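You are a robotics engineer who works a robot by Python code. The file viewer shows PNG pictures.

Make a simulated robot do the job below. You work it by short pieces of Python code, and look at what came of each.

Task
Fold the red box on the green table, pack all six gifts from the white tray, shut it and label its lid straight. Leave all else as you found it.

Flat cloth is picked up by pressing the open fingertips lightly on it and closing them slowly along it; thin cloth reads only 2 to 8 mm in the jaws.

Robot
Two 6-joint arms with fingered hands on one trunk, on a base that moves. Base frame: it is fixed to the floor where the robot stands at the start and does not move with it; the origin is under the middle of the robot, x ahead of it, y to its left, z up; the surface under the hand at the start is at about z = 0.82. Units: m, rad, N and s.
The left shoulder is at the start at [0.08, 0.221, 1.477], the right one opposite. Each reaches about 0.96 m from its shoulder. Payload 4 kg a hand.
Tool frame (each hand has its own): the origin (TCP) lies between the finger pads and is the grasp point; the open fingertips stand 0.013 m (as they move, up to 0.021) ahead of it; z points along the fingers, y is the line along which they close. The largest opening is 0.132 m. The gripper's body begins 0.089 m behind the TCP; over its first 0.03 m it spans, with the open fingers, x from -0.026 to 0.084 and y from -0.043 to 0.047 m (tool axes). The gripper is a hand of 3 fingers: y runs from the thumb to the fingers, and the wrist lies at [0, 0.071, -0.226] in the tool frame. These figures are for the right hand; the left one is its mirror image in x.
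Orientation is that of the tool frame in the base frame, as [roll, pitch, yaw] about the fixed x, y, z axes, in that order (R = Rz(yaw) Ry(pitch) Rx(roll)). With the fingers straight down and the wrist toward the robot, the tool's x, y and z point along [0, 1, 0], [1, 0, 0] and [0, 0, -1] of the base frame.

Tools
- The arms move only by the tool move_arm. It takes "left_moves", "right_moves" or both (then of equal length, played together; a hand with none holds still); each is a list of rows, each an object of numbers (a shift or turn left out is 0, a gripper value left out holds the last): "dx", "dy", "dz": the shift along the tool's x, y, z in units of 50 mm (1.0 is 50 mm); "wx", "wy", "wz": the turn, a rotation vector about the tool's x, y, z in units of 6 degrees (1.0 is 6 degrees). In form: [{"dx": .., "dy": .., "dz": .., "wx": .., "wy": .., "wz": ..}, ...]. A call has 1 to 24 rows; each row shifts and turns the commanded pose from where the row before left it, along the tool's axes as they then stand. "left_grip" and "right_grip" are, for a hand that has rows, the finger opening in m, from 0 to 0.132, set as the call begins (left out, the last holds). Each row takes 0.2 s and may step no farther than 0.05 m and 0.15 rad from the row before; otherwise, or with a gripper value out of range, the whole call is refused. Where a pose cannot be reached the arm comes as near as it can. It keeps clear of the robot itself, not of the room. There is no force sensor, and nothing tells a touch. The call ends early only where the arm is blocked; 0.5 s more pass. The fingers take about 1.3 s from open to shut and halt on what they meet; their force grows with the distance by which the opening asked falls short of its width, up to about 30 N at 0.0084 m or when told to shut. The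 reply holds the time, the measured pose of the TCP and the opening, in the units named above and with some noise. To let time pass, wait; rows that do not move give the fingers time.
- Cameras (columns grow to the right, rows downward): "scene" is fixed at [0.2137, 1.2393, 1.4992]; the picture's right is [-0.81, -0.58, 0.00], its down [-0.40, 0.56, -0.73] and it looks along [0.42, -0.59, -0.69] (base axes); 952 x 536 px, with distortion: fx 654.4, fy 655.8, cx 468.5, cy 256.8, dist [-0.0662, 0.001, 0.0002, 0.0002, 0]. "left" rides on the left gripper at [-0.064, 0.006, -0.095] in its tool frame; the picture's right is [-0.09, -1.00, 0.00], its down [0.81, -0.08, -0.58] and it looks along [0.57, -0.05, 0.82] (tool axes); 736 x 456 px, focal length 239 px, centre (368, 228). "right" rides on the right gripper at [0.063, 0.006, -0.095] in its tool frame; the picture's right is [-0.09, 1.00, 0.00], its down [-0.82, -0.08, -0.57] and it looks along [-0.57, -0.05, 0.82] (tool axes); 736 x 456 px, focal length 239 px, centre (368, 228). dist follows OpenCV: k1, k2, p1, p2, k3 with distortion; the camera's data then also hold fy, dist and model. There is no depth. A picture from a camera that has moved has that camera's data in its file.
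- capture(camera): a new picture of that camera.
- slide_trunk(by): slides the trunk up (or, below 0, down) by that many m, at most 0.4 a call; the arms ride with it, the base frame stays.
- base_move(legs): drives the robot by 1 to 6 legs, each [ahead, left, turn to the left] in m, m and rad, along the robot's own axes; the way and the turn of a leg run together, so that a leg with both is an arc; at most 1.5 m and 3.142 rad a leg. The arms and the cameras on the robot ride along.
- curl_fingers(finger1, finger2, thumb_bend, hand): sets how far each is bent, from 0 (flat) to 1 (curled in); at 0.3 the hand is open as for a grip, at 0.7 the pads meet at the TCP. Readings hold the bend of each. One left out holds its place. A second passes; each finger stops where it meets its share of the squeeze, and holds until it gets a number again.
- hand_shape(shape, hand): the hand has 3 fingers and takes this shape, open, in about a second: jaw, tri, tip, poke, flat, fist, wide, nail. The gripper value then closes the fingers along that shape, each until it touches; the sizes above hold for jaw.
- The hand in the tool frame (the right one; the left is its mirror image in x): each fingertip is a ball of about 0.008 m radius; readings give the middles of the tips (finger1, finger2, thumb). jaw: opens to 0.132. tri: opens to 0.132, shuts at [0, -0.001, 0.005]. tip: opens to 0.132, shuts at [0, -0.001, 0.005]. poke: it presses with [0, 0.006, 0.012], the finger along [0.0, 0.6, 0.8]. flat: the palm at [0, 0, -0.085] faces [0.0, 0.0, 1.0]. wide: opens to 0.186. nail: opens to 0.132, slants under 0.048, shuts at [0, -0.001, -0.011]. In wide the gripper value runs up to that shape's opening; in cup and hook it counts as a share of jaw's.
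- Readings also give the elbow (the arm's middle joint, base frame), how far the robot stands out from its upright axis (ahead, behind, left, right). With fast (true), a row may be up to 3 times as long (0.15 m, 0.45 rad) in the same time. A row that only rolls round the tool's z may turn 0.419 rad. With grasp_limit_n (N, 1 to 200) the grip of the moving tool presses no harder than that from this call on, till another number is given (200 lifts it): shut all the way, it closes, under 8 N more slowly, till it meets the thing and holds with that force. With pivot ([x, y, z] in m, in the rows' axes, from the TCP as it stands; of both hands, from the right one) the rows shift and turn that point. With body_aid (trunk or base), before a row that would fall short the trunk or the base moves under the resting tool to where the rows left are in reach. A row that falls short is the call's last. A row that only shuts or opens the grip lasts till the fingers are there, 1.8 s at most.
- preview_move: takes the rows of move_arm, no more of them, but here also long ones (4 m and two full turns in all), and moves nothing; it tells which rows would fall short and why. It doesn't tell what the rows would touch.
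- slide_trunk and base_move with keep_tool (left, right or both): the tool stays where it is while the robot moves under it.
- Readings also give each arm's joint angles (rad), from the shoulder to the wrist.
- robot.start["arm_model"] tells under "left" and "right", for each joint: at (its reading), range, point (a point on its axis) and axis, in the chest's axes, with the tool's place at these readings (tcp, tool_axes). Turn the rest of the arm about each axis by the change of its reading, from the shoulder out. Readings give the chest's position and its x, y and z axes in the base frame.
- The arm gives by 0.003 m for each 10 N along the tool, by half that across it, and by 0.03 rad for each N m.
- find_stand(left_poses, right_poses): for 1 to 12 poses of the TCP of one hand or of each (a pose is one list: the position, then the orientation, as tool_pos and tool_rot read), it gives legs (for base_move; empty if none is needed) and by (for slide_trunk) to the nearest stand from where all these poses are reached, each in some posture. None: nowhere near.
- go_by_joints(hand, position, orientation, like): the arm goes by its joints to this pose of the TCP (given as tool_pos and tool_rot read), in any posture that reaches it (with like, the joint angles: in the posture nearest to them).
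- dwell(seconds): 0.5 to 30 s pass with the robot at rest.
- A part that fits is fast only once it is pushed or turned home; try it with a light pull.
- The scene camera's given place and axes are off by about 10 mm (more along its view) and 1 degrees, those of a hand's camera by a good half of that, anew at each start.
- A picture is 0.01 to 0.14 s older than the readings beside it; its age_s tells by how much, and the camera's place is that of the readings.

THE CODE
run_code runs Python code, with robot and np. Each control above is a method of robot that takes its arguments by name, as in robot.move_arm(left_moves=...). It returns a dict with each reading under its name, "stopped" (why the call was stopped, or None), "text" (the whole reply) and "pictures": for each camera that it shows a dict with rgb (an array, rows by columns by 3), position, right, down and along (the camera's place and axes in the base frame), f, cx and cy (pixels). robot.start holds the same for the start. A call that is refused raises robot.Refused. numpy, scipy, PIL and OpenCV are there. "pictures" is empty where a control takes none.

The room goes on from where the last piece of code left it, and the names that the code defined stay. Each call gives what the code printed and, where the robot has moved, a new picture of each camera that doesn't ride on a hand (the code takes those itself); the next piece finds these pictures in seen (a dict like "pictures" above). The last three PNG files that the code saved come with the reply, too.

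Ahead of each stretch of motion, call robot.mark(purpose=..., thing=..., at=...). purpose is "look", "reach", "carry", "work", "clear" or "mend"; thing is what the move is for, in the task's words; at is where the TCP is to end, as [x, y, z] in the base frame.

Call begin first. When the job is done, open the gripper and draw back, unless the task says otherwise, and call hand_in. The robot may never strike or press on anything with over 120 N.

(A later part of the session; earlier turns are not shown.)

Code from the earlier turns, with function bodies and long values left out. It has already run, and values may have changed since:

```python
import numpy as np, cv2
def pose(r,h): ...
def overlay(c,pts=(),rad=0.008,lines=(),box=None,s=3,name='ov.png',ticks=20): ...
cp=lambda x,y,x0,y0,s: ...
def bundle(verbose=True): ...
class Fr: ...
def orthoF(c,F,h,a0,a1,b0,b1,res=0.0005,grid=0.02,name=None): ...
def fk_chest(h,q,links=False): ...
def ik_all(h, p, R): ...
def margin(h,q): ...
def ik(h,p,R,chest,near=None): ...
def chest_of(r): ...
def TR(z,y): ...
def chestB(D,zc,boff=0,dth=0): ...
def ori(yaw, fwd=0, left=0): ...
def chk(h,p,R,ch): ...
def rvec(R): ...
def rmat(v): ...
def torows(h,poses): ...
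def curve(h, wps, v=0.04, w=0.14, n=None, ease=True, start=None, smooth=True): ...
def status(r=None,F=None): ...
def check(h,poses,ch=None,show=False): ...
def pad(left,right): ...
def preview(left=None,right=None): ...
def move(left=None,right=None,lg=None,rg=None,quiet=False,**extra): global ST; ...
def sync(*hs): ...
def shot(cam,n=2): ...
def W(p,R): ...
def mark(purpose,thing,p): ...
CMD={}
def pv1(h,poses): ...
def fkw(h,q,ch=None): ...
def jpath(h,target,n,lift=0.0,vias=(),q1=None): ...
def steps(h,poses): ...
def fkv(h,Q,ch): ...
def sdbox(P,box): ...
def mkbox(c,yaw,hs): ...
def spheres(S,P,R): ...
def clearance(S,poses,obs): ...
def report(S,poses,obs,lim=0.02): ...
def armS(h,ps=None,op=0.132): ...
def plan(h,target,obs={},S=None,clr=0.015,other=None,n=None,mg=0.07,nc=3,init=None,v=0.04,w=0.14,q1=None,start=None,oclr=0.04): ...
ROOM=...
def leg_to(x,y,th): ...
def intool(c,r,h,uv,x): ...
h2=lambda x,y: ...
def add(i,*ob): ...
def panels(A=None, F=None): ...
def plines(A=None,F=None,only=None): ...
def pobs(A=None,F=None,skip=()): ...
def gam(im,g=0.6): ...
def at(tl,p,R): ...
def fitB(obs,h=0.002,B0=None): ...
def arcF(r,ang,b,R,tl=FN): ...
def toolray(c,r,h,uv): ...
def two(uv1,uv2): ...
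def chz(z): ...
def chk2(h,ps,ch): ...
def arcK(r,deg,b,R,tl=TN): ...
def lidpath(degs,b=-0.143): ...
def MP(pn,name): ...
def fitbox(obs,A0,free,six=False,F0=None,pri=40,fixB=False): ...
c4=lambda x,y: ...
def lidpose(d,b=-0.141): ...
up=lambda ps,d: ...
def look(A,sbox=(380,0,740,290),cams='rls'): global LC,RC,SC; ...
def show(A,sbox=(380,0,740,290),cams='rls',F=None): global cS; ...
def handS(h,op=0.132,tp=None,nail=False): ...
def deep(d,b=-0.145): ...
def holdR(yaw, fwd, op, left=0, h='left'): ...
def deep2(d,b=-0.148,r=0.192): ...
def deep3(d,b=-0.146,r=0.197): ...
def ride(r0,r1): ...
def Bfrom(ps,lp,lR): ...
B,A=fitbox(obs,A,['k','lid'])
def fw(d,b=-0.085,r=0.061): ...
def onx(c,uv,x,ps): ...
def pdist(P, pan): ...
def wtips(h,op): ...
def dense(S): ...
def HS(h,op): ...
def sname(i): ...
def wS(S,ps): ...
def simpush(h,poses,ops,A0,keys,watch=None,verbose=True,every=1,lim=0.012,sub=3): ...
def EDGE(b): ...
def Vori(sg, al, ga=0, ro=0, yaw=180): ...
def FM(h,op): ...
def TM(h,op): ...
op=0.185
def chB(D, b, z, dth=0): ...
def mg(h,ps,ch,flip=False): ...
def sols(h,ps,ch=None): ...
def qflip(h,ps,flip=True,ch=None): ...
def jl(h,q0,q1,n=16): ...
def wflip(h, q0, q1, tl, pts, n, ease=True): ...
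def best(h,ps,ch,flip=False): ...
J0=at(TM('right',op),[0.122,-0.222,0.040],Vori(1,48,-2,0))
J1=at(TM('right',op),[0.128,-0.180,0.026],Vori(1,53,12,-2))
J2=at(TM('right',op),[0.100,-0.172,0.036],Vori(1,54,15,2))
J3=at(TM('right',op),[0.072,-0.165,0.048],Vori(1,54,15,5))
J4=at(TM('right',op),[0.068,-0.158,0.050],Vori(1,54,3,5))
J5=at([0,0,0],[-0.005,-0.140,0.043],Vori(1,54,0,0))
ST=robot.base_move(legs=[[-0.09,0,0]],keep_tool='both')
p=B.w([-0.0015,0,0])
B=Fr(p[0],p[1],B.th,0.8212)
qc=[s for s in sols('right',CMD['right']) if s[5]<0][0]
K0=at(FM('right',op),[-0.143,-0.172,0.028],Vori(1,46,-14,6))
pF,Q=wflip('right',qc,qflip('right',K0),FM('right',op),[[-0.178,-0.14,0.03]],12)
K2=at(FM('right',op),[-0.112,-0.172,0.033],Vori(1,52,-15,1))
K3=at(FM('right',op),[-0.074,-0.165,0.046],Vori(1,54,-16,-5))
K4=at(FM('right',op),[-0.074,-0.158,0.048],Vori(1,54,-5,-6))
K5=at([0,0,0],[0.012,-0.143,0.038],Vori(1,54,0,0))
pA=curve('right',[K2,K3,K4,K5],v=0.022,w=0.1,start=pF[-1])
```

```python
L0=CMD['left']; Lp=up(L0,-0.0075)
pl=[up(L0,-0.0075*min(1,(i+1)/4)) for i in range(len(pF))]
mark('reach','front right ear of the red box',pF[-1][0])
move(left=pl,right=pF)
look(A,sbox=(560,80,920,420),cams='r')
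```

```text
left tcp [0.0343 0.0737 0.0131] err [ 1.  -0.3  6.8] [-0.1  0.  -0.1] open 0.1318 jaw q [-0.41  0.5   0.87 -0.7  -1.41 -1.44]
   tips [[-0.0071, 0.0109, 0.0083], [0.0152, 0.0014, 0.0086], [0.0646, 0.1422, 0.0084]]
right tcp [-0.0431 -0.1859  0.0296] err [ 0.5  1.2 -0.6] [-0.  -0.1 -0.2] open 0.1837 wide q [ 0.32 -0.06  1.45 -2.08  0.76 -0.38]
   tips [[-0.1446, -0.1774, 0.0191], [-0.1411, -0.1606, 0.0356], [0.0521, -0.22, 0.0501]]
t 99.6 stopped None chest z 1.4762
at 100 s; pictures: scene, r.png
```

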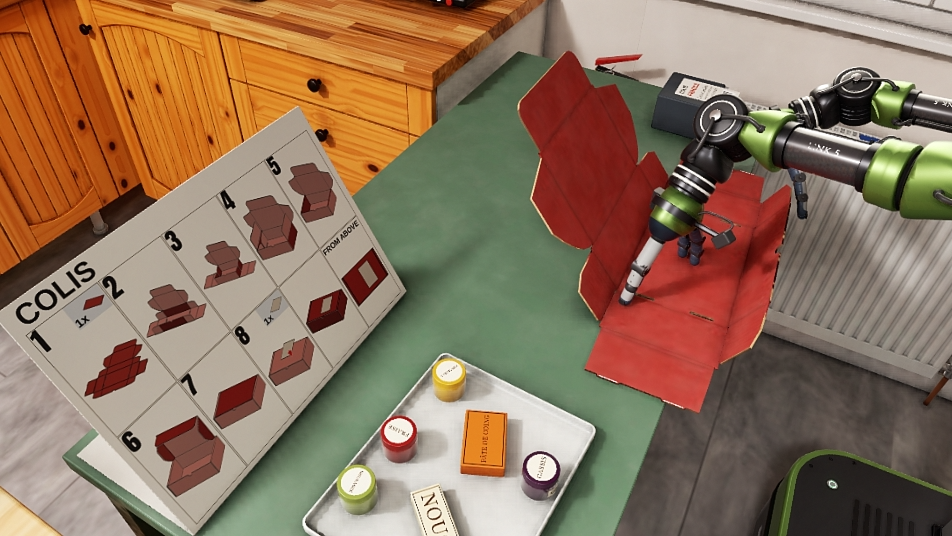

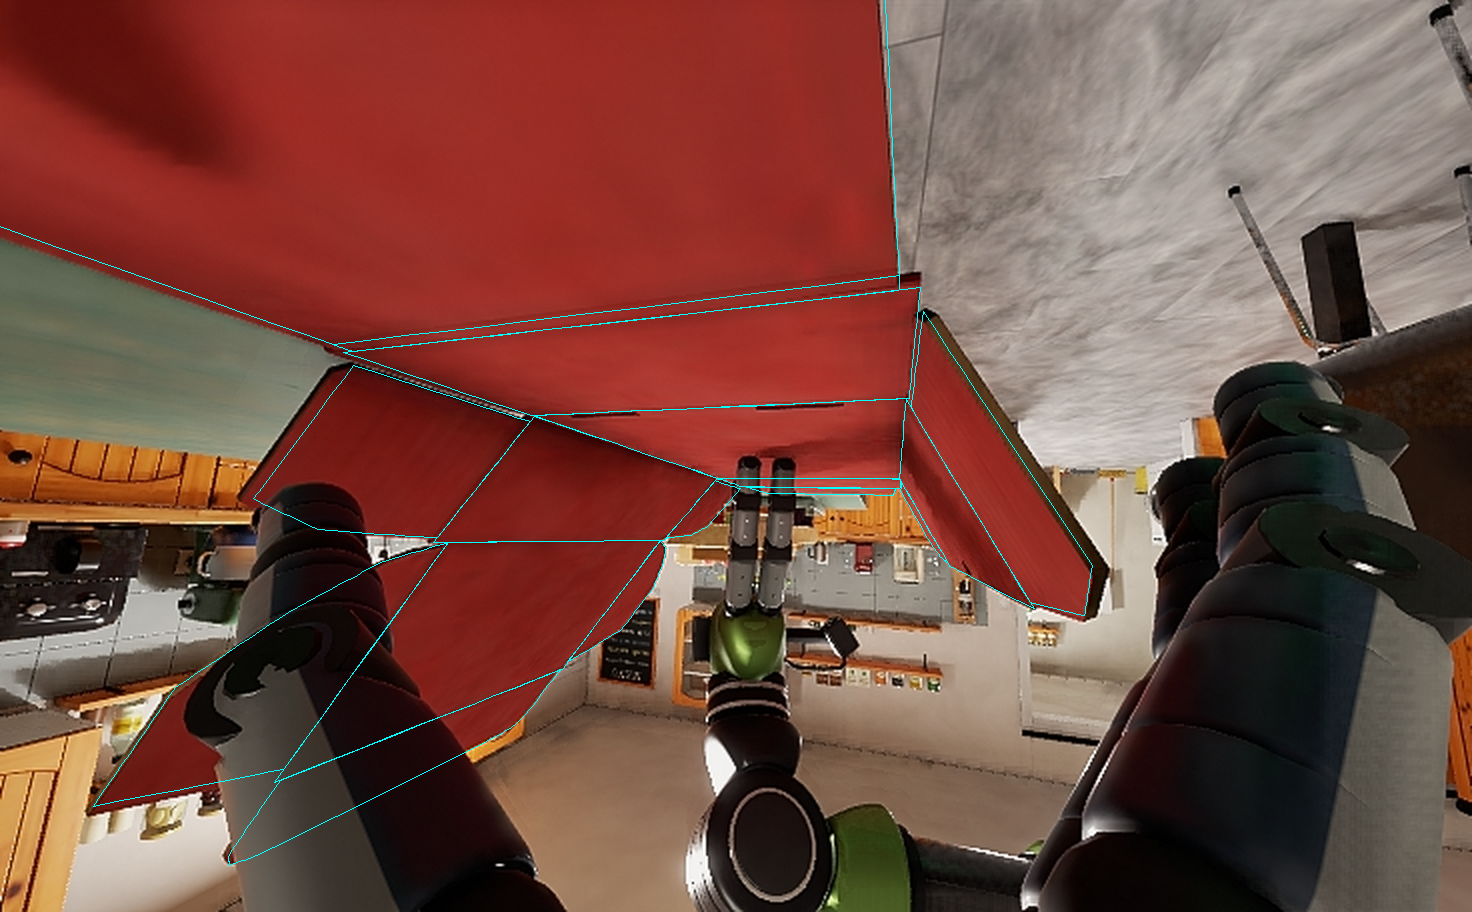

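```python
K3=at(FM('right',op),[-0.070,-0.165,0.047],Vori(1,54,-19,-5))
K4=at(FM('right',op),[-0.072,-0.158,0.048],Vori(1,54,-6,-6))
K5=at([0,0,0],[0.010,-0.143,0.040],Vori(1,54,0,0))
pA=curve('right',[K2,K3,K4,K5],v=0.022,w=0.1)
lg=simpush('right',[CMD['right']]+pA,op,A,['efr','ekr'])
K6=at([0,0,0],[0.006,-0.120,0.052],Vori(1,56,0,0))
K7=at([0,0,0],[0.006,-0.092,0.054],Vori(1,58,0,-2))
pB=curve('right',[K6,K7],v=0.012,w=0.1,start=pA[-1])
ops=np.maximum(0.185-0.025*np.arange(len(pB)+1),0.108)
print(); lg2=simpush('right',pA[-1:]+pB,ops,lg[-1],['efr','ekr'])
```

```text
0 {'efr': 0, 'ekr': 0} {} ['efr:f2@45 8']
1 {'efr': 1, 'ekr': 0} {'efr': ('f2@41', [67, -70, -9])} []
2 {'efr': 19, 'ekr': 0} {'efr': ('f2@49', [75, -64, -10])} []
3 {'efr': 32, 'ekr': 0} {'efr': ('f2@45', [78, -57, -10])} []
4 {'efr': 54, 'ekr': 0} {'efr': ('f2@0', [51, -42, -9])} []
5 {'efr': 58, 'ekr': 0} {'efr': ('f2@0', [52, -43, -9])} []
6 {'efr': 62, 'ekr': 0} {'efr': ('f2@0', [48, -44, -9]), 'ekr': ('th@15', [84, 51, -6])} []
7 {'efr': 64, 'ekr': 15} {'efr': ('f2@0', [44, -44, -9]), 'ekr': ('th@49', [84, 56, -7])} []
8 {'efr': 64, 'ekr': 32} {'ekr': ('th@56', [79, 58, -10])} ['efr:f2@0 1']
9 {'efr': 64, 'ekr': 41} {'ekr': ('th@56', [77, 59, -11])} ['efr:f2@0 3']

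0 {'efr': 64, 'ekr': 41} {} ['efr:f2@0 3', 'ekr:th@56 0']
1 {'efr': 88, 'ekr': 64} {'efr': ('f2@0', [28, -46, -9]), 'ekr': ('th@0', [23, 44, -9])} []
2 {'efr': 111, 'ekr': 102} {'efr': ('f2@0', [36, -42, -9]), 'ekr': ('th@0', [26, 36, -9])} []
3 {'efr': 118, 'ekr': 114} {'efr': ('f2@0', [49, -40, -9]), 'ekr': ('th@0', [39, 29, -9])} []
4 {'efr': 127, 'ekr': 126} {'efr': ('f2@0', [55, -41, -9]), 'ekr': ('th@0', [43, 29, -9])} []
5 {'efr': 134, 'ekr': 136} {'efr': ('f2@0', [61, -42, -9]), 'ekr': ('th@0', [48, 28, -9])} []
6 {'efr': 138, 'ekr': 141} {'efr': ('f2@0', [65, -43, -9]), 'ekr': ('th@0', [51, 28, -9])} []
at 100 s; pictures: none, as the robot has not moved
```

```python
K3=at(FM('right',op),[-0.067,-0.165,0.048],Vori(1,54,-20,-6))
K4=at(FM('right',op),[-0.067,-0.158,0.049],Vori(1,54,-6,-7))
pA=curve('right',[K2,K3,K4,K5],v=0.02,w=0.1)
lg=simpush('right',[CMD['right']]+pA,op,A,['efr','ekr'])
mark('work','right ears of the red box',pA[-1][0])
move(right=pA)
A.update(efr=lg[-1]['efr'],ekr=lg[-1]['ekr'])
look(A,sbox=(560,80,920,420),cams='rs')
```

```text
0 {'efr': 0, 'ekr': 0} {} ['efr:f2@45 8']
1 {'efr': 1, 'ekr': 0} {'efr': ('f2@41', [66, -70, -9])} []
2 {'efr': 20, 'ekr': 0} {'efr': ('f2@49', [76, -64, -10])} []
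3 {'efr': 34, 'ekr': 0} {'efr': ('f2@45', [78, -57, -10])} []
4 {'efr': 54, 'ekr': 0} {'efr': ('f2@0', [53, -41, -9])} []
5 {'efr': 59, 'ekr': 0} {'efr': ('f2@0', [55, -42, -9])} []
6 {'efr': 64, 'ekr': 0} {'efr': ('f2@0', [51, -43, -9])} ['ekr:th@18 3']
7 {'efr': 67, 'ekr': 13} {'efr': ('f2@0', [47, -42, -9]), 'ekr': ('th@49', [82, 58, -9])} []
8 {'efr': 67, 'ekr': 32} {'ekr': ('th@60', [81, 59, -9])} ['efr:f2@0 2']
9 {'efr': 67, 'ekr': 41} {'ekr': ('th@56', [77, 59, -11])} ['efr:f2@0 4']
left tcp [0.0379 0.0743 0.0124] err [4.6 0.2 6.1] [-0.6 -0.2  0.2] open 0.1311 jaw q [-0.4   0.5   0.88 -0.7  -1.41 -1.44]
   tips [[-0.0018, 0.0132, 0.0078], [0.0197, 0.0038, 0.0072], [0.0679, 0.1429, 0.0072]]
right tcp [ 0.0105 -0.143   0.0393] err [ 0.5 -0.  -0.7] [ 0.  -0.  -0.2] open 0.1849 wide q [ 0.25  0.24  1.06 -1.96  0.97 -0.46]
   tips [[-0.0907, -0.1593, 0.0371], [-0.0931, -0.1466, 0.0567], [0.1137, -0.1544, 0.0478]]
t 102.0 stopped None chest z 1.4764
at 102 s; pictures: scene, r.png, s.png
```

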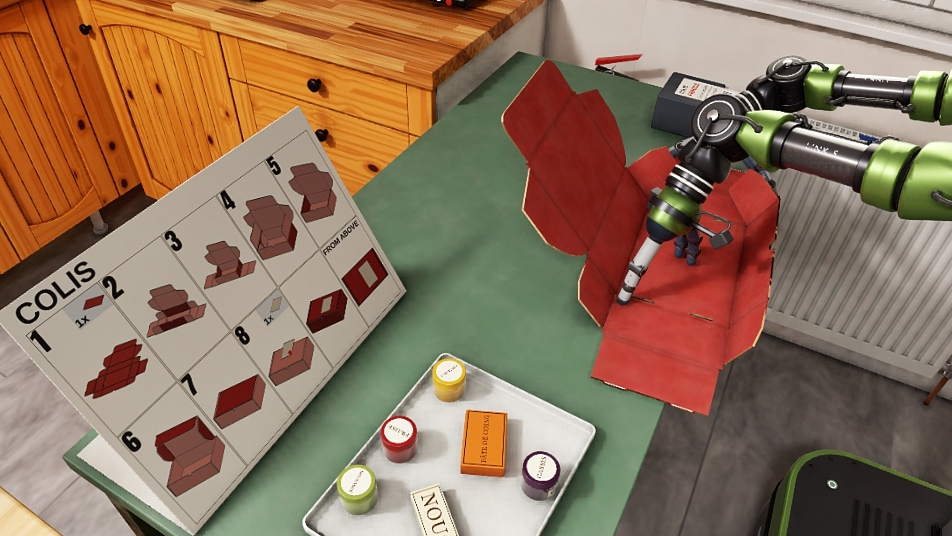

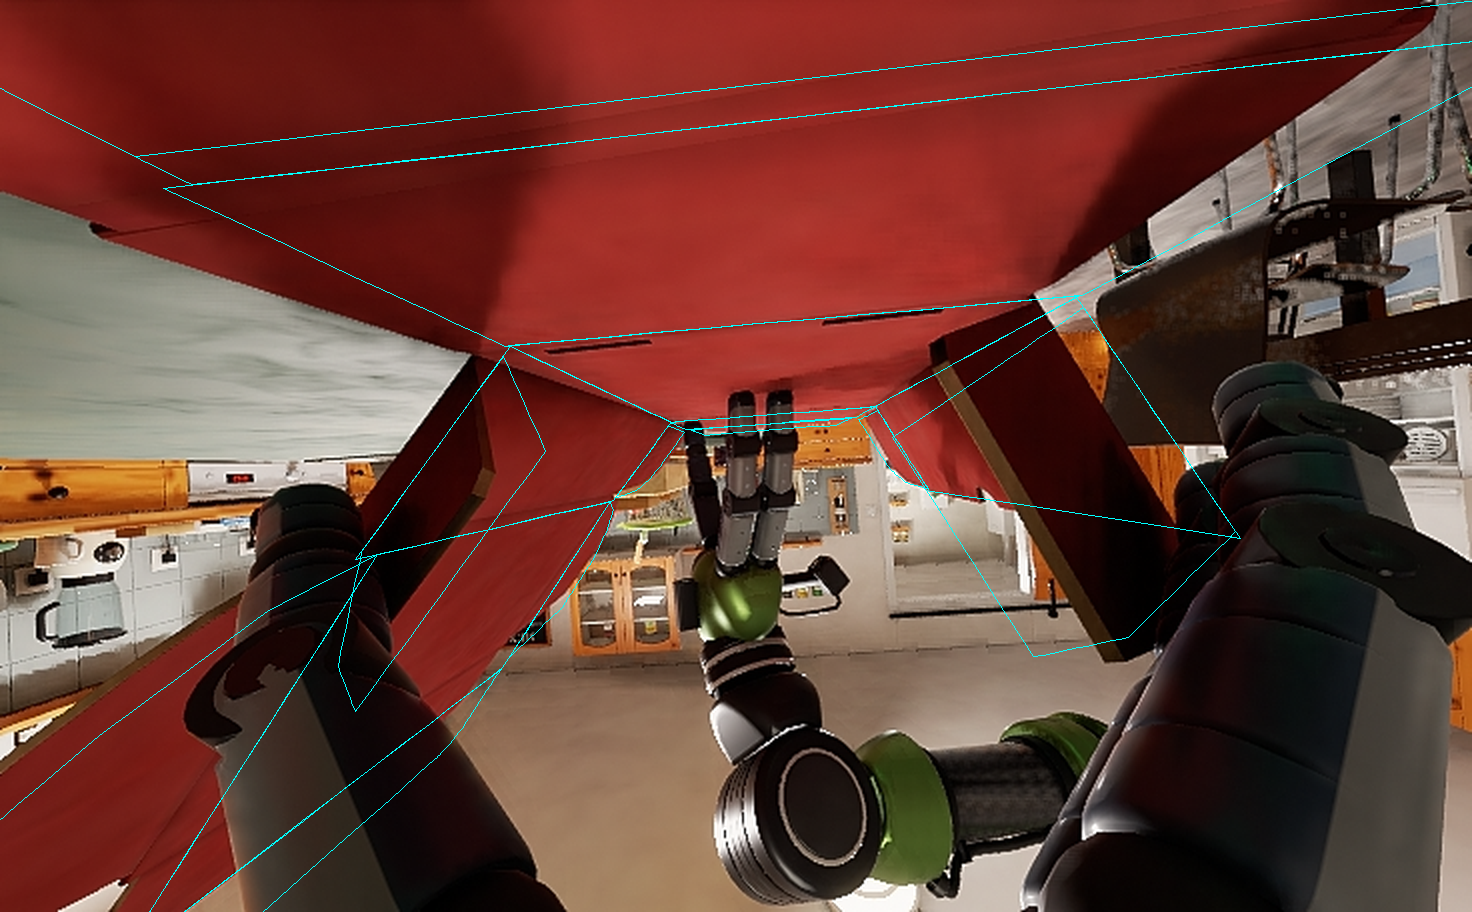

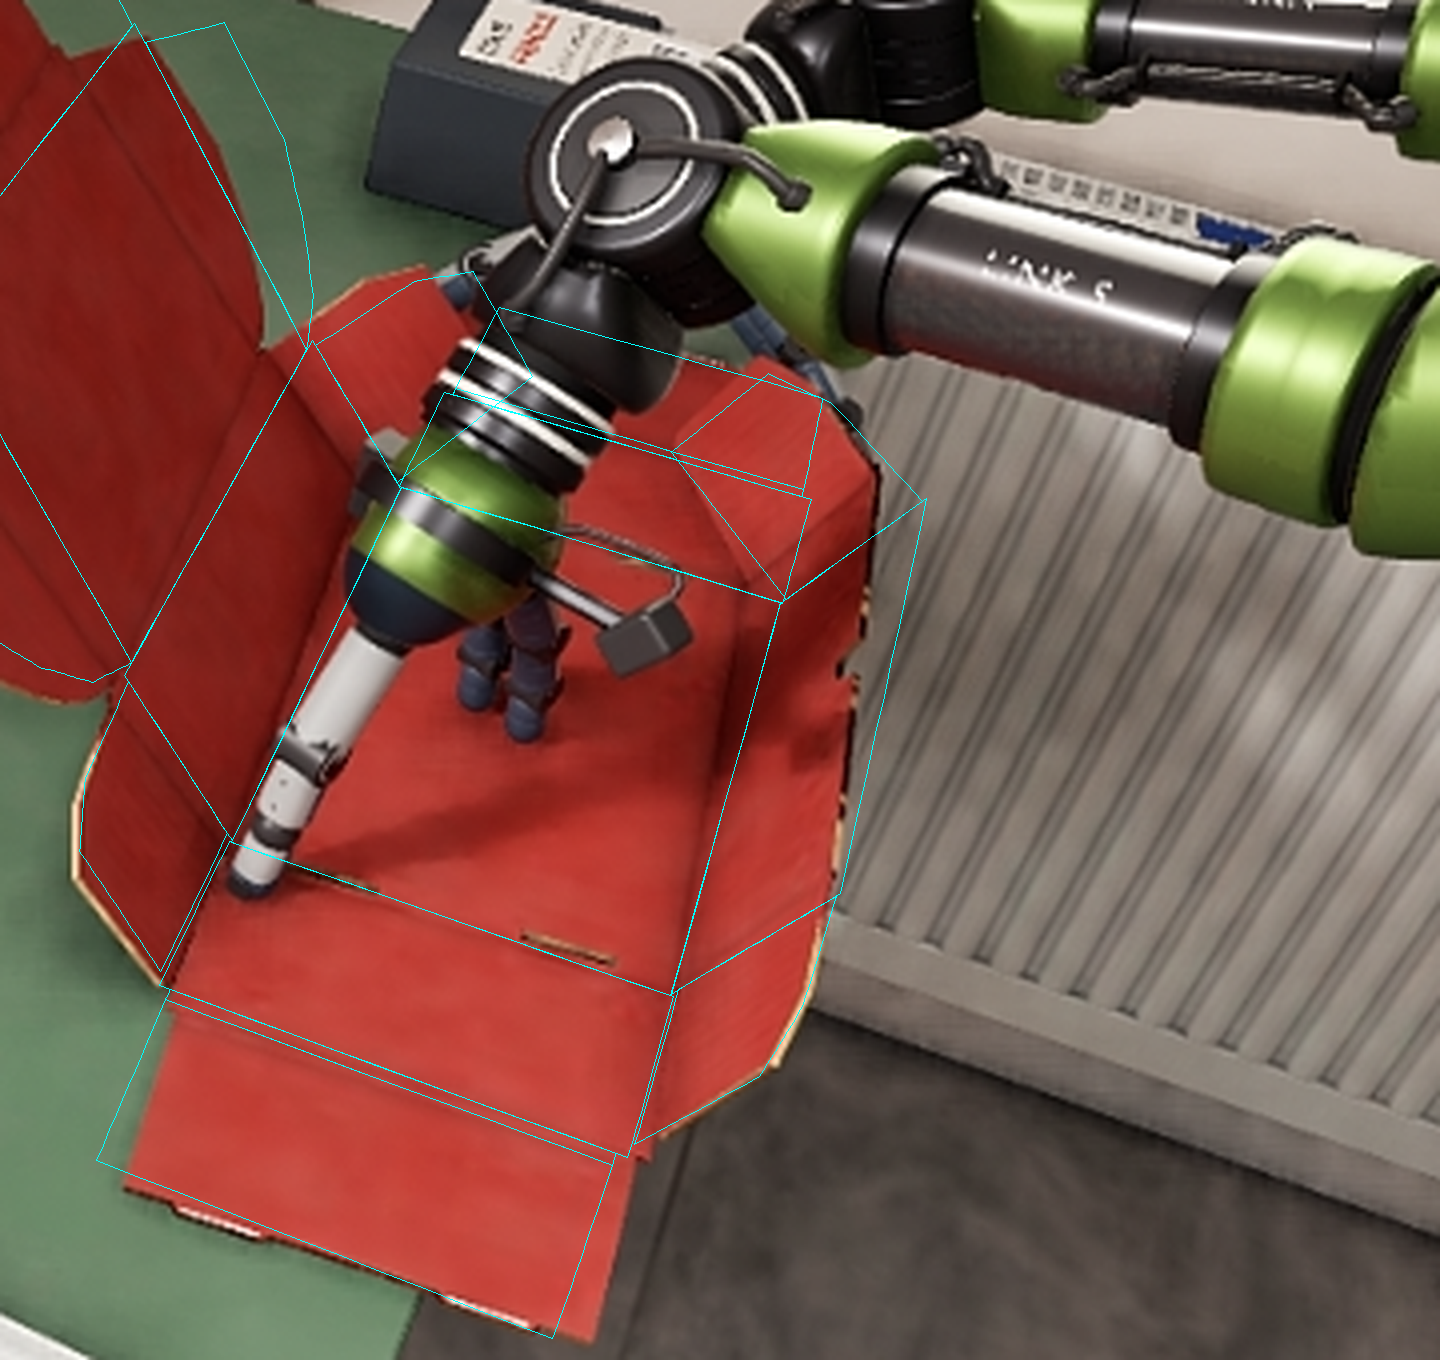

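```python
overlay(RC,lines=[],s=2,name='r.png',ticks=0)
obs=[(RC,h2(882,317),'rn'),(RC,h2(598,347),'rf'),(SC,cS(567,947),'ln'),(SC,cS(124,1186),('il',0.0775,-0.0755)),(SC,cS(595,1340),('il',0.0775,0.0755)),
(SC,cS(145,38),('dr',0.07,0.125)),(SC,cS(876,468),('front',0.078,0.1215)),(SC,cS(762,357),('efr',0.052,-0.072)),(RC,h2(932,345),('efr',0.077,-0.0035)),(RC,h2(1105,660),('efr',0.077,-0.059)),
(SC,cS(424,267),('ekr',0.077,0.059)),(SC,cS(364,282),('ekr',0.052,0.072)),(RC,h2(494,470),('ekr',0.077,0.0035)),(SC,cS(772,1062),('efl',0.077,0.059)),(SC,cS(80,876),('ekl',0.077,-0.059))]
F,A1=fitbox(obs,A,['f','k','efr','ekr'])
print(F.o,np.degrees(F.th),A1)
show(A1,sbox=(560,80,920,420),cams='rs',F=F)
```

```text
Fr(0.3593,0.4174,12.19 deg) h,roll,pitch -0.0 [0. 0.] {'k': 46.7, 'lid': 3.5, 'f': 66.3, 'efr': 38.8, 'ekr': 45.5}
  res [ 1.6  1.2  1.4  0.2  1.2  2.3  0.7 13.2  2.6  0.5  0.8  0.7  7.6  1.3  0.9]
[0.3593 0.4174 0.8212] 12.189603860856712 {'k': np.float64(46.71253701945355), 'lid': np.float64(3.45862711602852), 'f': np.float64(66.32305240704046), 'efr': np.float64(38.819331833868794), 'ekr': np.float64(45.547549804257784)}
at 102 s; pictures: r.png, s.png
```

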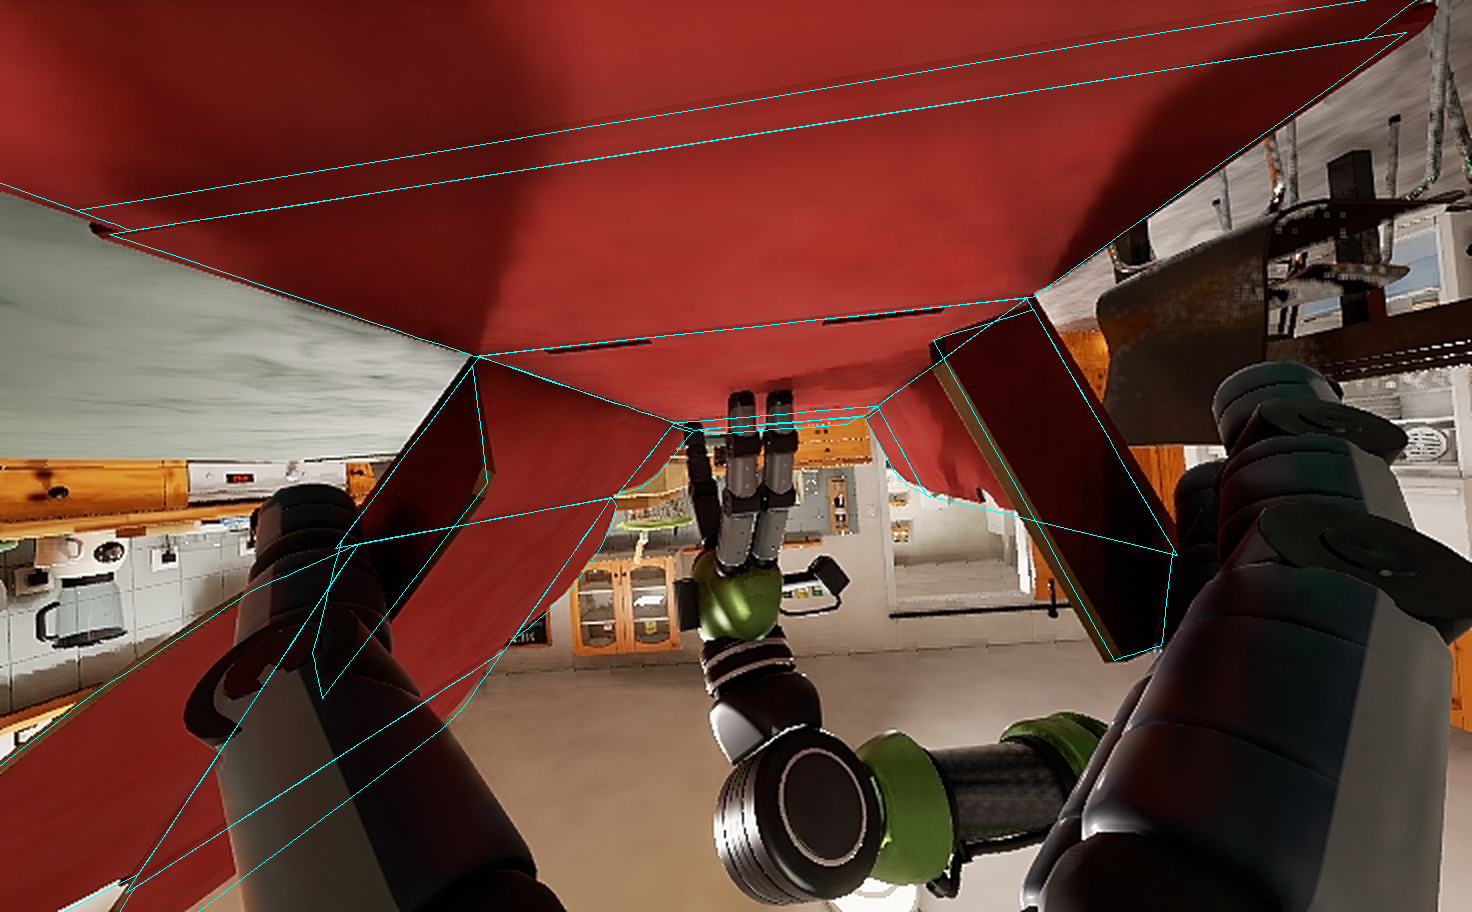

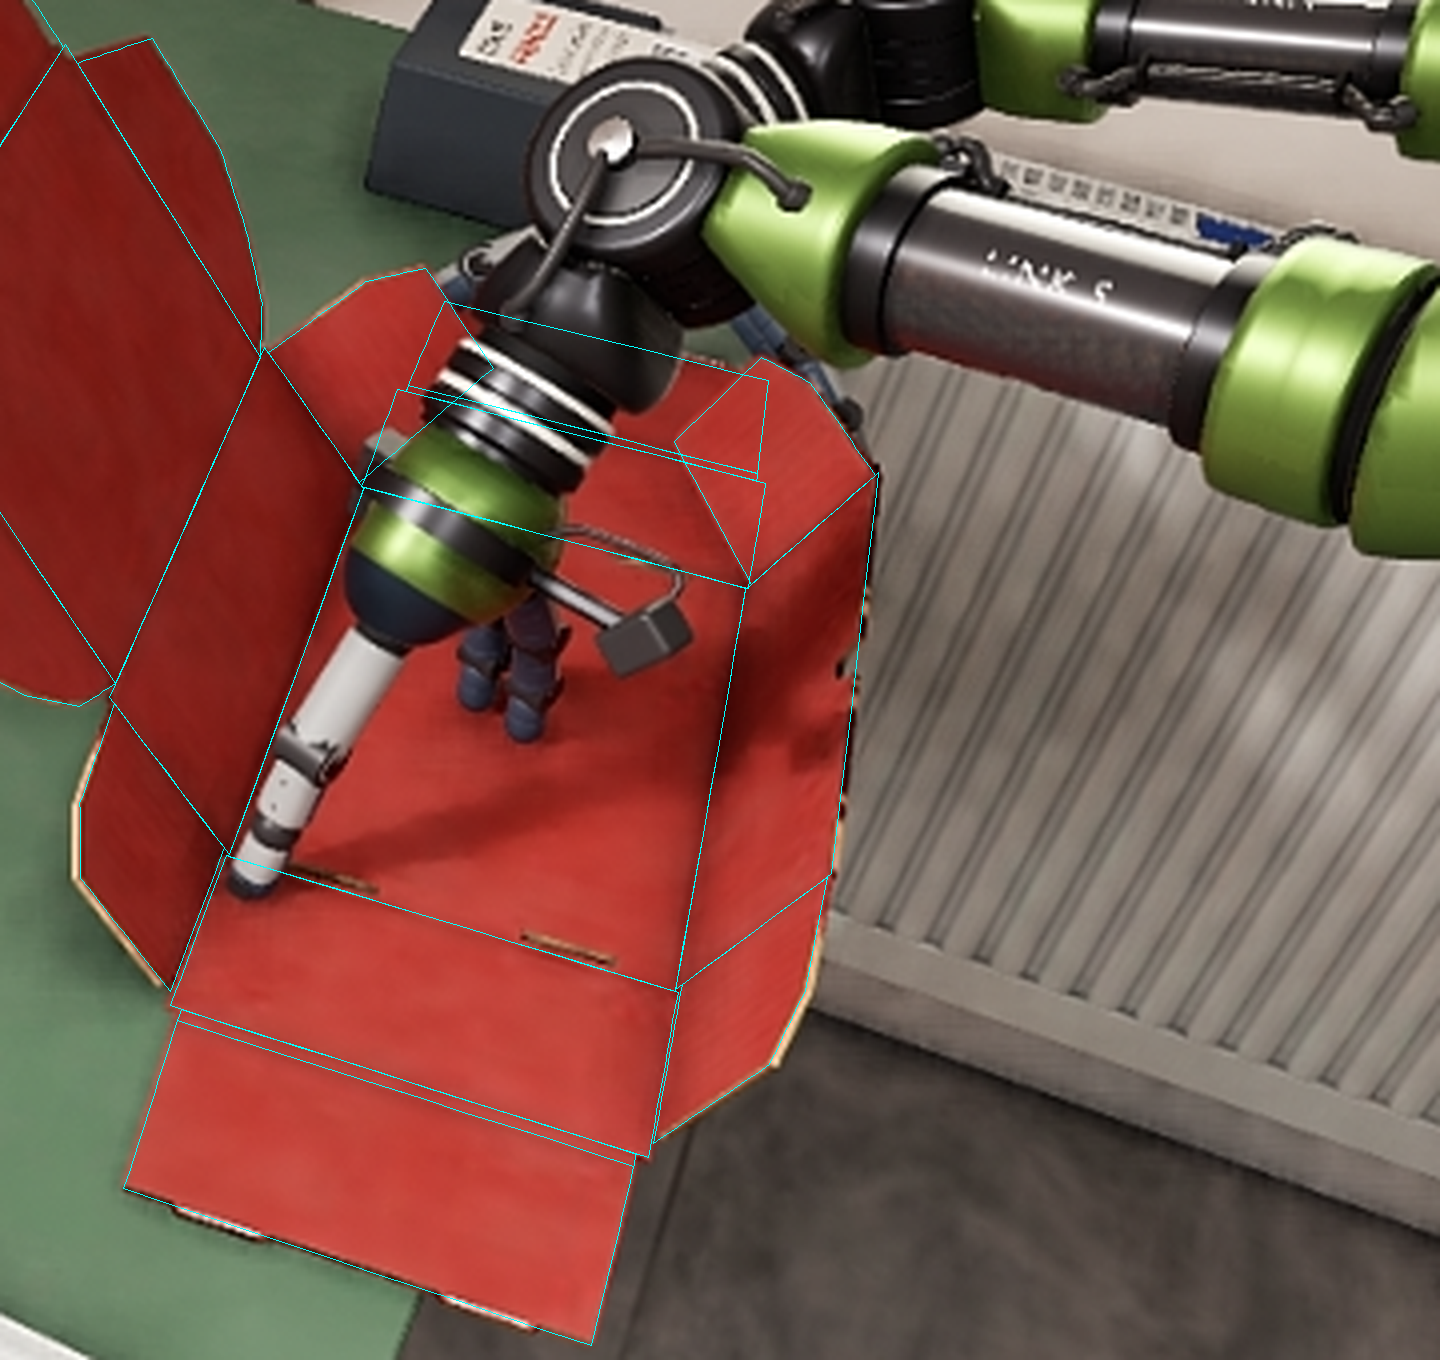

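```python
Bold=B; B=Fr(F.o[0],F.o[1],F.th,0.8212); A={k:float(v) for k,v in A1.items()}
status()
lg=simpush('right',[pose(ST,'right')],0.185,A,[],lim=0.03)
A0=dict(A); A0.update(efr=0,ekr=0)
lg=simpush('right',pA,0.185,A0,['efr','ekr'])
K6=at([0,0,0],[0.004,-0.125,0.050],Vori(1,56,0,0))
K7=at([0,0,0],[0.006,-0.100,0.053],Vori(1,57,0,0))
pB=curve('right',[K6,K7],v=0.010,w=0.1)
ops=np.maximum(0.185-0.025*np.arange(len(pB)+1),0.115)
print(); lg2=simpush('right',[CMD['right']]+pB,ops,A,['efr','ekr'])
```

```text
left tcp [0.0358 0.0696 0.0124] err [ 4.6 -0.1  6.1] [-0.6 -0.2  0.2] open 0.1311 jaw q [-0.4   0.5   0.88 -0.7  -1.41 -1.44]
   tips [[-0.0078, 0.0112, 0.0078], [0.013, 0.0005, 0.0072], [0.0701, 0.1362, 0.0072]]
right tcp [-0.0056 -0.1455  0.0393] err [ 0.5 -0.1 -0.7] [ 0.  -0.  -0.2] open 0.1849 wide q [ 0.25  0.24  1.06 -1.96  0.97 -0.46]
   tips [[-0.1076, -0.1552, 0.0371], [-0.1092, -0.1424, 0.0567], [0.0967, -0.1634, 0.0478]]
t 102.0 stopped None chest z 1.4764
0 {} {} ['front:f2@0 12', 'efr:f2@49 -1', 'ekr:th@41 3', 'ir:cam 25', 'table:cam 27']
0 {'efr': 0, 'ekr': 0} {} []
1 {'efr': 0, 'ekr': 0} {} ['efr:f2@45 1']
2 {'efr': 19, 'ekr': 0} {'efr': ('f2@45', [68, -67, -10])} []
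3 {'efr': 41, 'ekr': 0} {'efr': ('f2@0', [40, -51, -9])} []
4 {'efr': 48, 'ekr': 0} {'efr': ('f2@0', [40, -52, -9])} []
5 {'efr': 54, 'ekr': 0} {'efr': ('f2@0', [36, -52, -9])} ['ekr:th@0 1']
6 {'efr': 58, 'ekr': 16} {'efr': ('f2@0', [32, -52, -9]), 'ekr': ('th@30', [81, 43, -9])} []
7 {'efr': 58, 'ekr': 36} {'ekr': ('th@41', [79, 45, -10])} ['efr:f2@0 4']
8 {'efr': 58, 'ekr': 44} {'ekr': ('th@41', [78, 45, -10])} ['front:f2@0 12', 'efr:f2@0 6']

0 {'efr': 40, 'ekr': 46} {'efr': ('f2@49', [54, -72, -10])} ['front:f2@0 12', 'ekr:th@41 2']
1 {'efr': 89, 'ekr': 60} {'efr': ('f2@0', [12, -51, -9]), 'ekr': ('th@0', [38, 33, -9])} ['front:f2@0 8']
2 {'efr': 111, 'ekr': 85} {'efr': ('f2@0', [24, -45, -9]), 'ekr': ('th@0', [34, 28, -9])} []
3 {'efr': 112, 'ekr': 99} {'ekr': ('th@0', [39, 25, -9])} ['efr:f2@0 0']
4 {'efr': 120, 'ekr': 112} {'efr': ('f2@0', [42, -43, -9]), 'ekr': ('th@0', [38, 27, -9])} []
5 {'efr': 128, 'ekr': 123} {'efr': ('f2@0', [46, -44, -9]), 'ekr': ('th@0', [40, 29, -9])} []
6 {'efr': 135, 'ekr': 132} {'efr': ('f2@0', [51, -45, -9]), 'ekr': ('th@0', [44, 30, -9])} []
7 {'efr': 138, 'ekr': 135} {'efr': ('f2@0', [53, -45, -9]), 'ekr': ('th@0', [46, 30, -9])} []
at 102 s; pictures: none, as the robot has not moved
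```

```python
K6=at([0,0,0],[0.004,-0.140,0.050],Vori(1,55,0,0))
K7=at([0,0,0],[0.006,-0.112,0.053],Vori(1,56,0,0))
pB=curve('right',[K6],n=3)+curve('right',[K7],n=4,start=K6)
ops=np.maximum(0.185-0.022*np.arange(len(pB)+1),0.115)
lg2=simpush('right',[CMD['right']]+pB,ops,A,['efr','ekr'])
mark('work','right ears of the red box',pB[-1][0])
move(right=pB,rg=0.115)
A.update(efr=lg2[-1]['efr'],ekr=lg2[-1]['ekr'])
look(A,sbox=(560,80,920,420),cams='rs')
```

```text
0 {'efr': 40, 'ekr': 46} {'efr': ('f2@49', [54, -72, -10])} ['front:f2@0 12', 'ekr:th@41 2']
1 {'efr': 77, 'ekr': 58} {'efr': ('f2@0', [15, -53, -9]), 'ekr': ('th@0', [38, 36, -9])} ['front:f2@0 10']
2 {'efr': 94, 'ekr': 74} {'efr': ('f2@0', [24, -47, -9]), 'ekr': ('th@0', [36, 31, -9])} []
3 {'efr': 96, 'ekr': 84} {'ekr': ('th@0', [40, 27, -9])} ['efr:f2@0 1']
4 {'efr': 102, 'ekr': 91} {'efr': ('f2@0', [40, -43, -9]), 'ekr': ('th@0', [40, 27, -9])} []
5 {'efr': 114, 'ekr': 105} {'efr': ('f2@0', [41, -44, -9]), 'ekr': ('th@0', [39, 28, -9])} []
6 {'efr': 124, 'ekr': 117} {'efr': ('f2@0', [45, -45, -9]), 'ekr': ('th@0', [40, 29, -9])} []
7 {'efr': 128, 'ekr': 123} {'efr': ('f2@0', [47, -45, -9]), 'ekr': ('th@0', [41, 30, -9])} []
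left tcp [0.0337 0.0685 0.0121] err [ 2.5 -1.3  5.8] [-0.  -0.2 -0.7] open 0.1315 jaw q [-0.41  0.49  0.88 -0.71 -1.4  -1.45]
   tips [[-0.0124, 0.0087, 0.0084], [0.0089, -0.0037, 0.0076], [0.0694, 0.1355, 0.0084]]
right tcp [ 0.0064 -0.1158  0.0555] err [ 0.4 -3.8  2.5] [ 0.2 -0.5  0.8] open 0.1565 wide q [ 0.19  0.29  1.02 -1.92  1.   -0.46]
   tips [[-0.0593, -0.1167, 0.0412], [-0.0886, -0.1172, 0.0683], [0.09, -0.1158, 0.058]]
t 104.0 stopped None chest z 1.4773
at 105 s; pictures: scene, r.png, s.png
```

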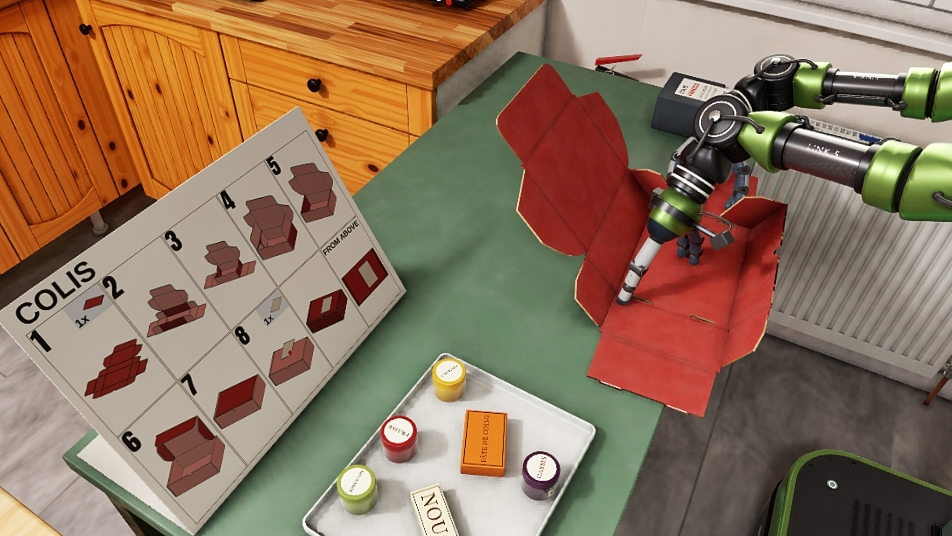

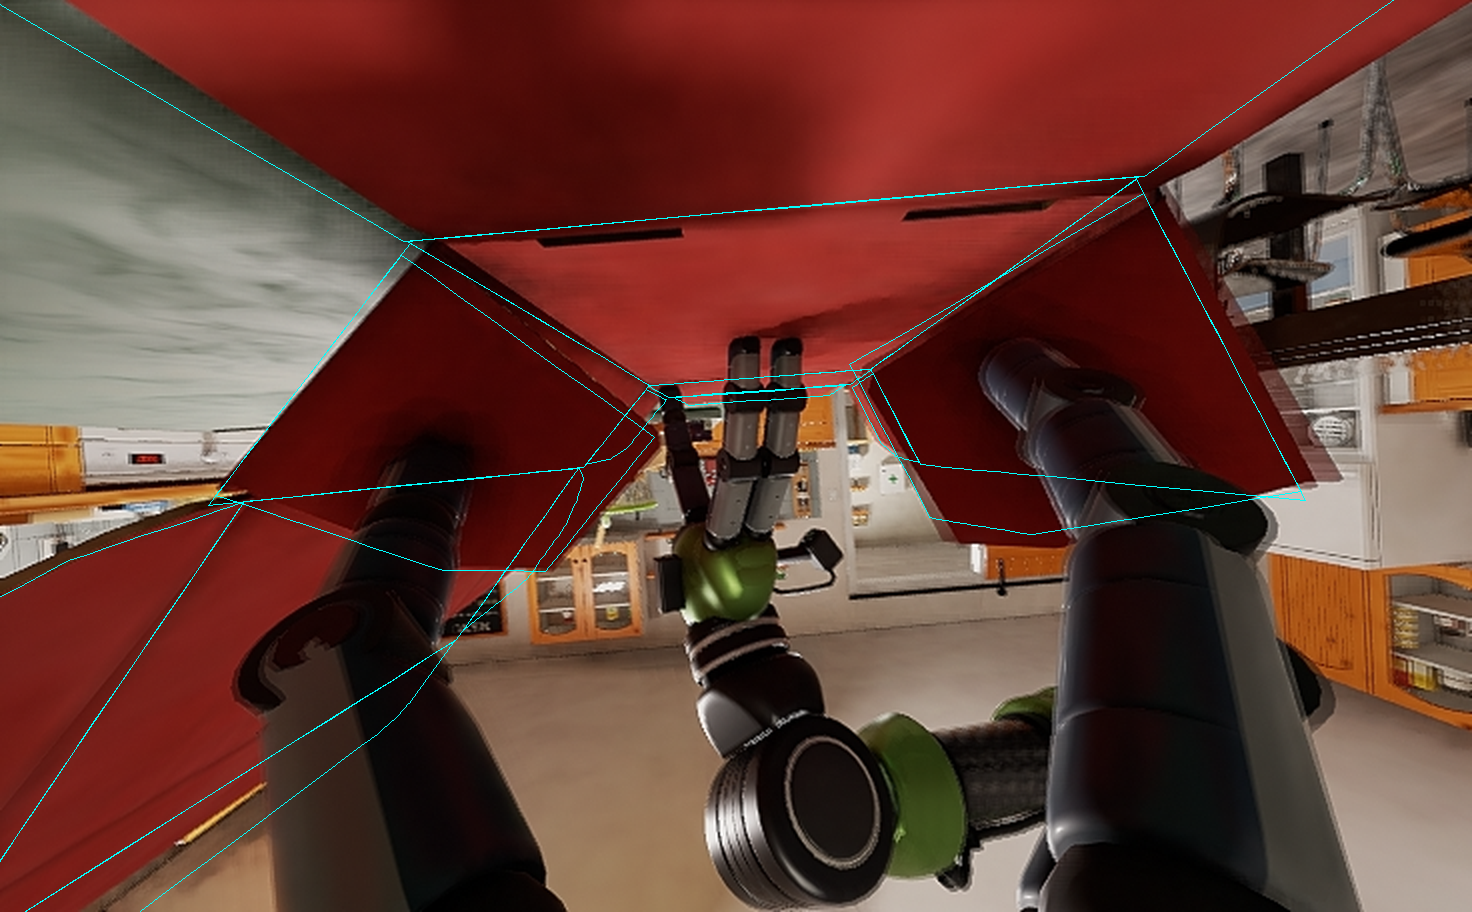

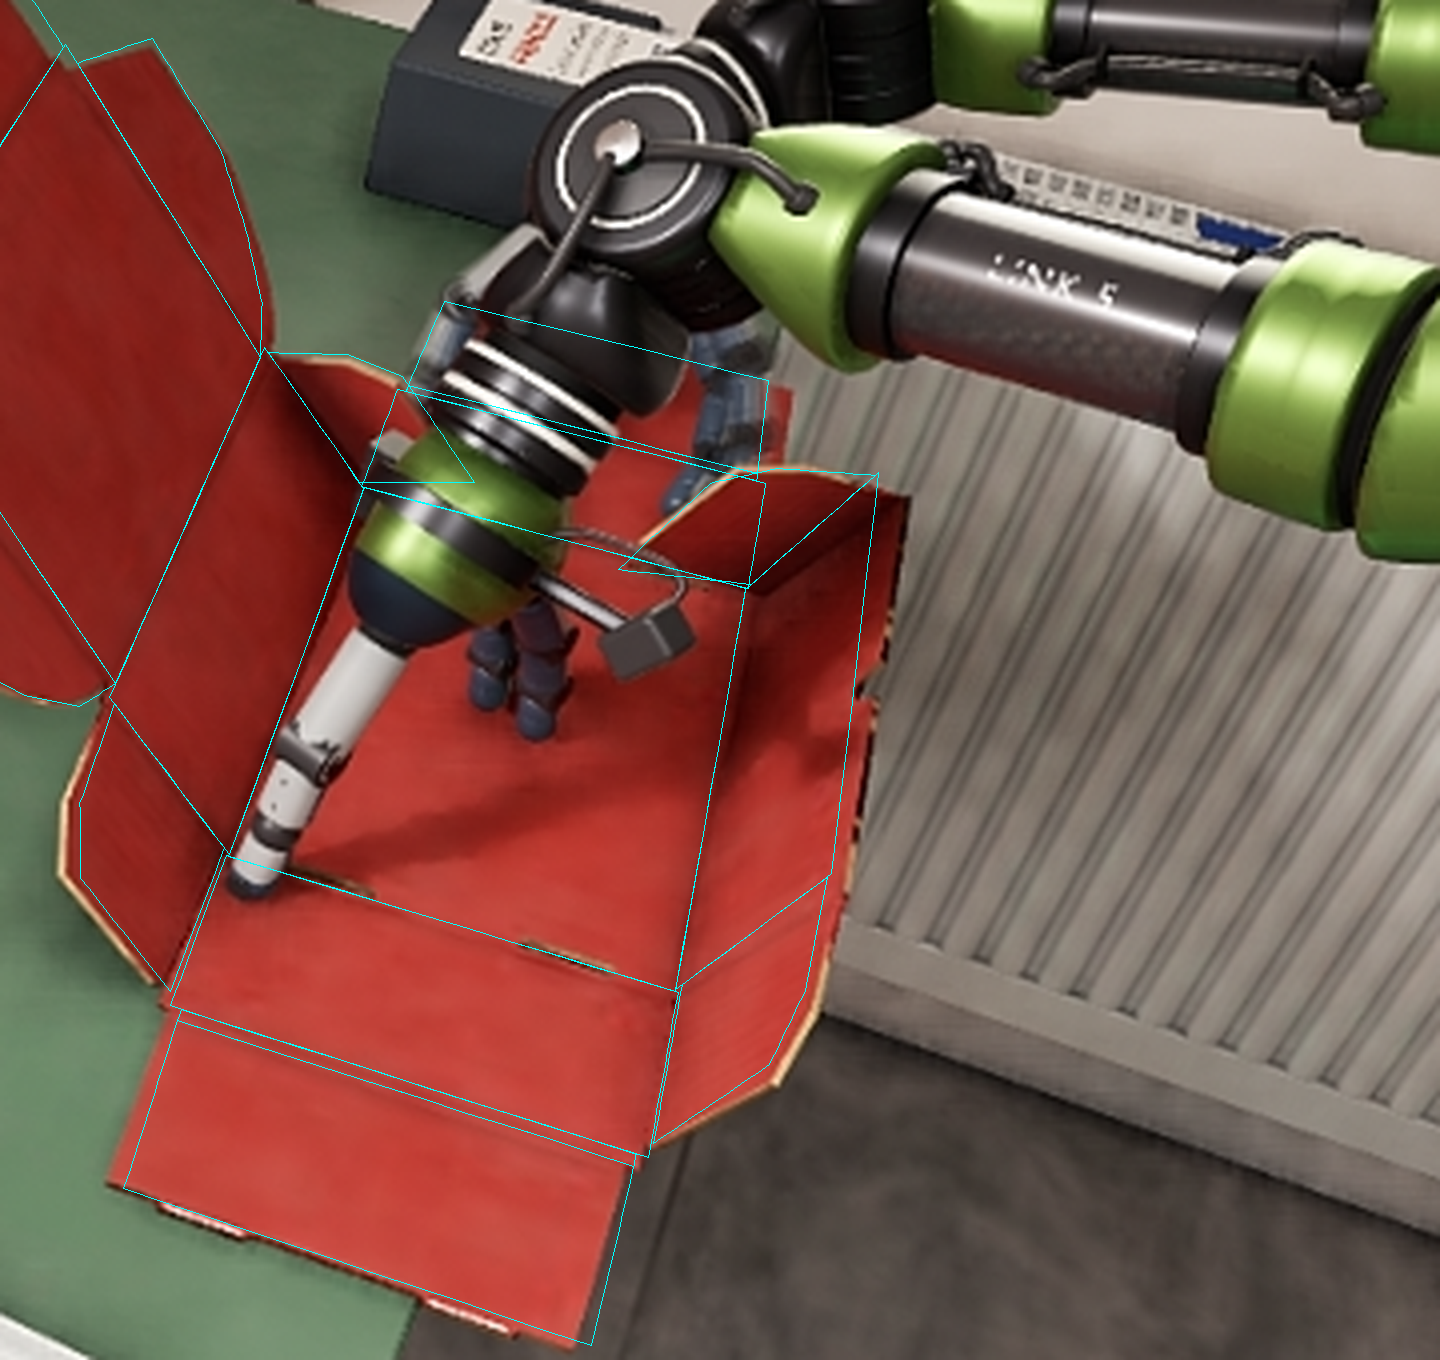

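```python
mark('work','right ears of the red box',CMD['right'][0])
for i in range(2):
    ST=robot.dwell(seconds=2.0); status(); print(ST['right_bend'])
look(None,sbox=(560,80,920,420),cams='rs')
```

```text
left tcp [0.0338 0.0682 0.0124] err [ 2.6 -1.5  6.1] [-0.2 -0.1 -0.5] open 0.1315 jaw q [-0.41  0.49  0.88 -0.7  -1.4  -1.44]
   tips [[-0.0112, 0.0073, 0.0073], [0.01, -0.0028, 0.0081], [0.0693, 0.1354, 0.0084]]
right tcp [ 0.0058 -0.1125  0.0541] err [-0.2 -0.5  1.1] [-0.  -0.2 -0.1] open 0.1138 wide q [ 0.18  0.28  1.03 -1.93  0.98 -0.44]
   tips [[-0.0548, -0.1134, 0.04], [-0.0564, -0.0997, 0.0597], [0.066, -0.1079, 0.0508]]
t 107.0 stopped None chest z 1.477
[0.39, 0.36, 0.36]
left tcp [0.0338 0.0683 0.0125] err [ 2.7 -1.4  6.2] [-0.2 -0.1 -0.5] open 0.1316 jaw q [-0.41  0.49  0.88 -0.7  -1.41 -1.44]
   tips [[-0.0119, 0.0086, 0.0085], [0.01, -0.0027, 0.0082], [0.0698, 0.134, 0.0087]]
right tcp [ 0.0059 -0.1126  0.0542] err [-0.1 -0.6  1.2] [-0.1 -0.1 -0. ] open 0.1172 wide q [ 0.18  0.28  1.03 -1.93  0.98 -0.44]
   tips [[-0.0575, -0.1137, 0.0404], [-0.061, -0.1011, 0.0614], [0.0705, -0.1086, 0.0517]]
t 109.1 stopped None chest z 1.477
[0.36, 0.34, 0.35]
at 109 s; pictures: scene, r.png, s.png
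```

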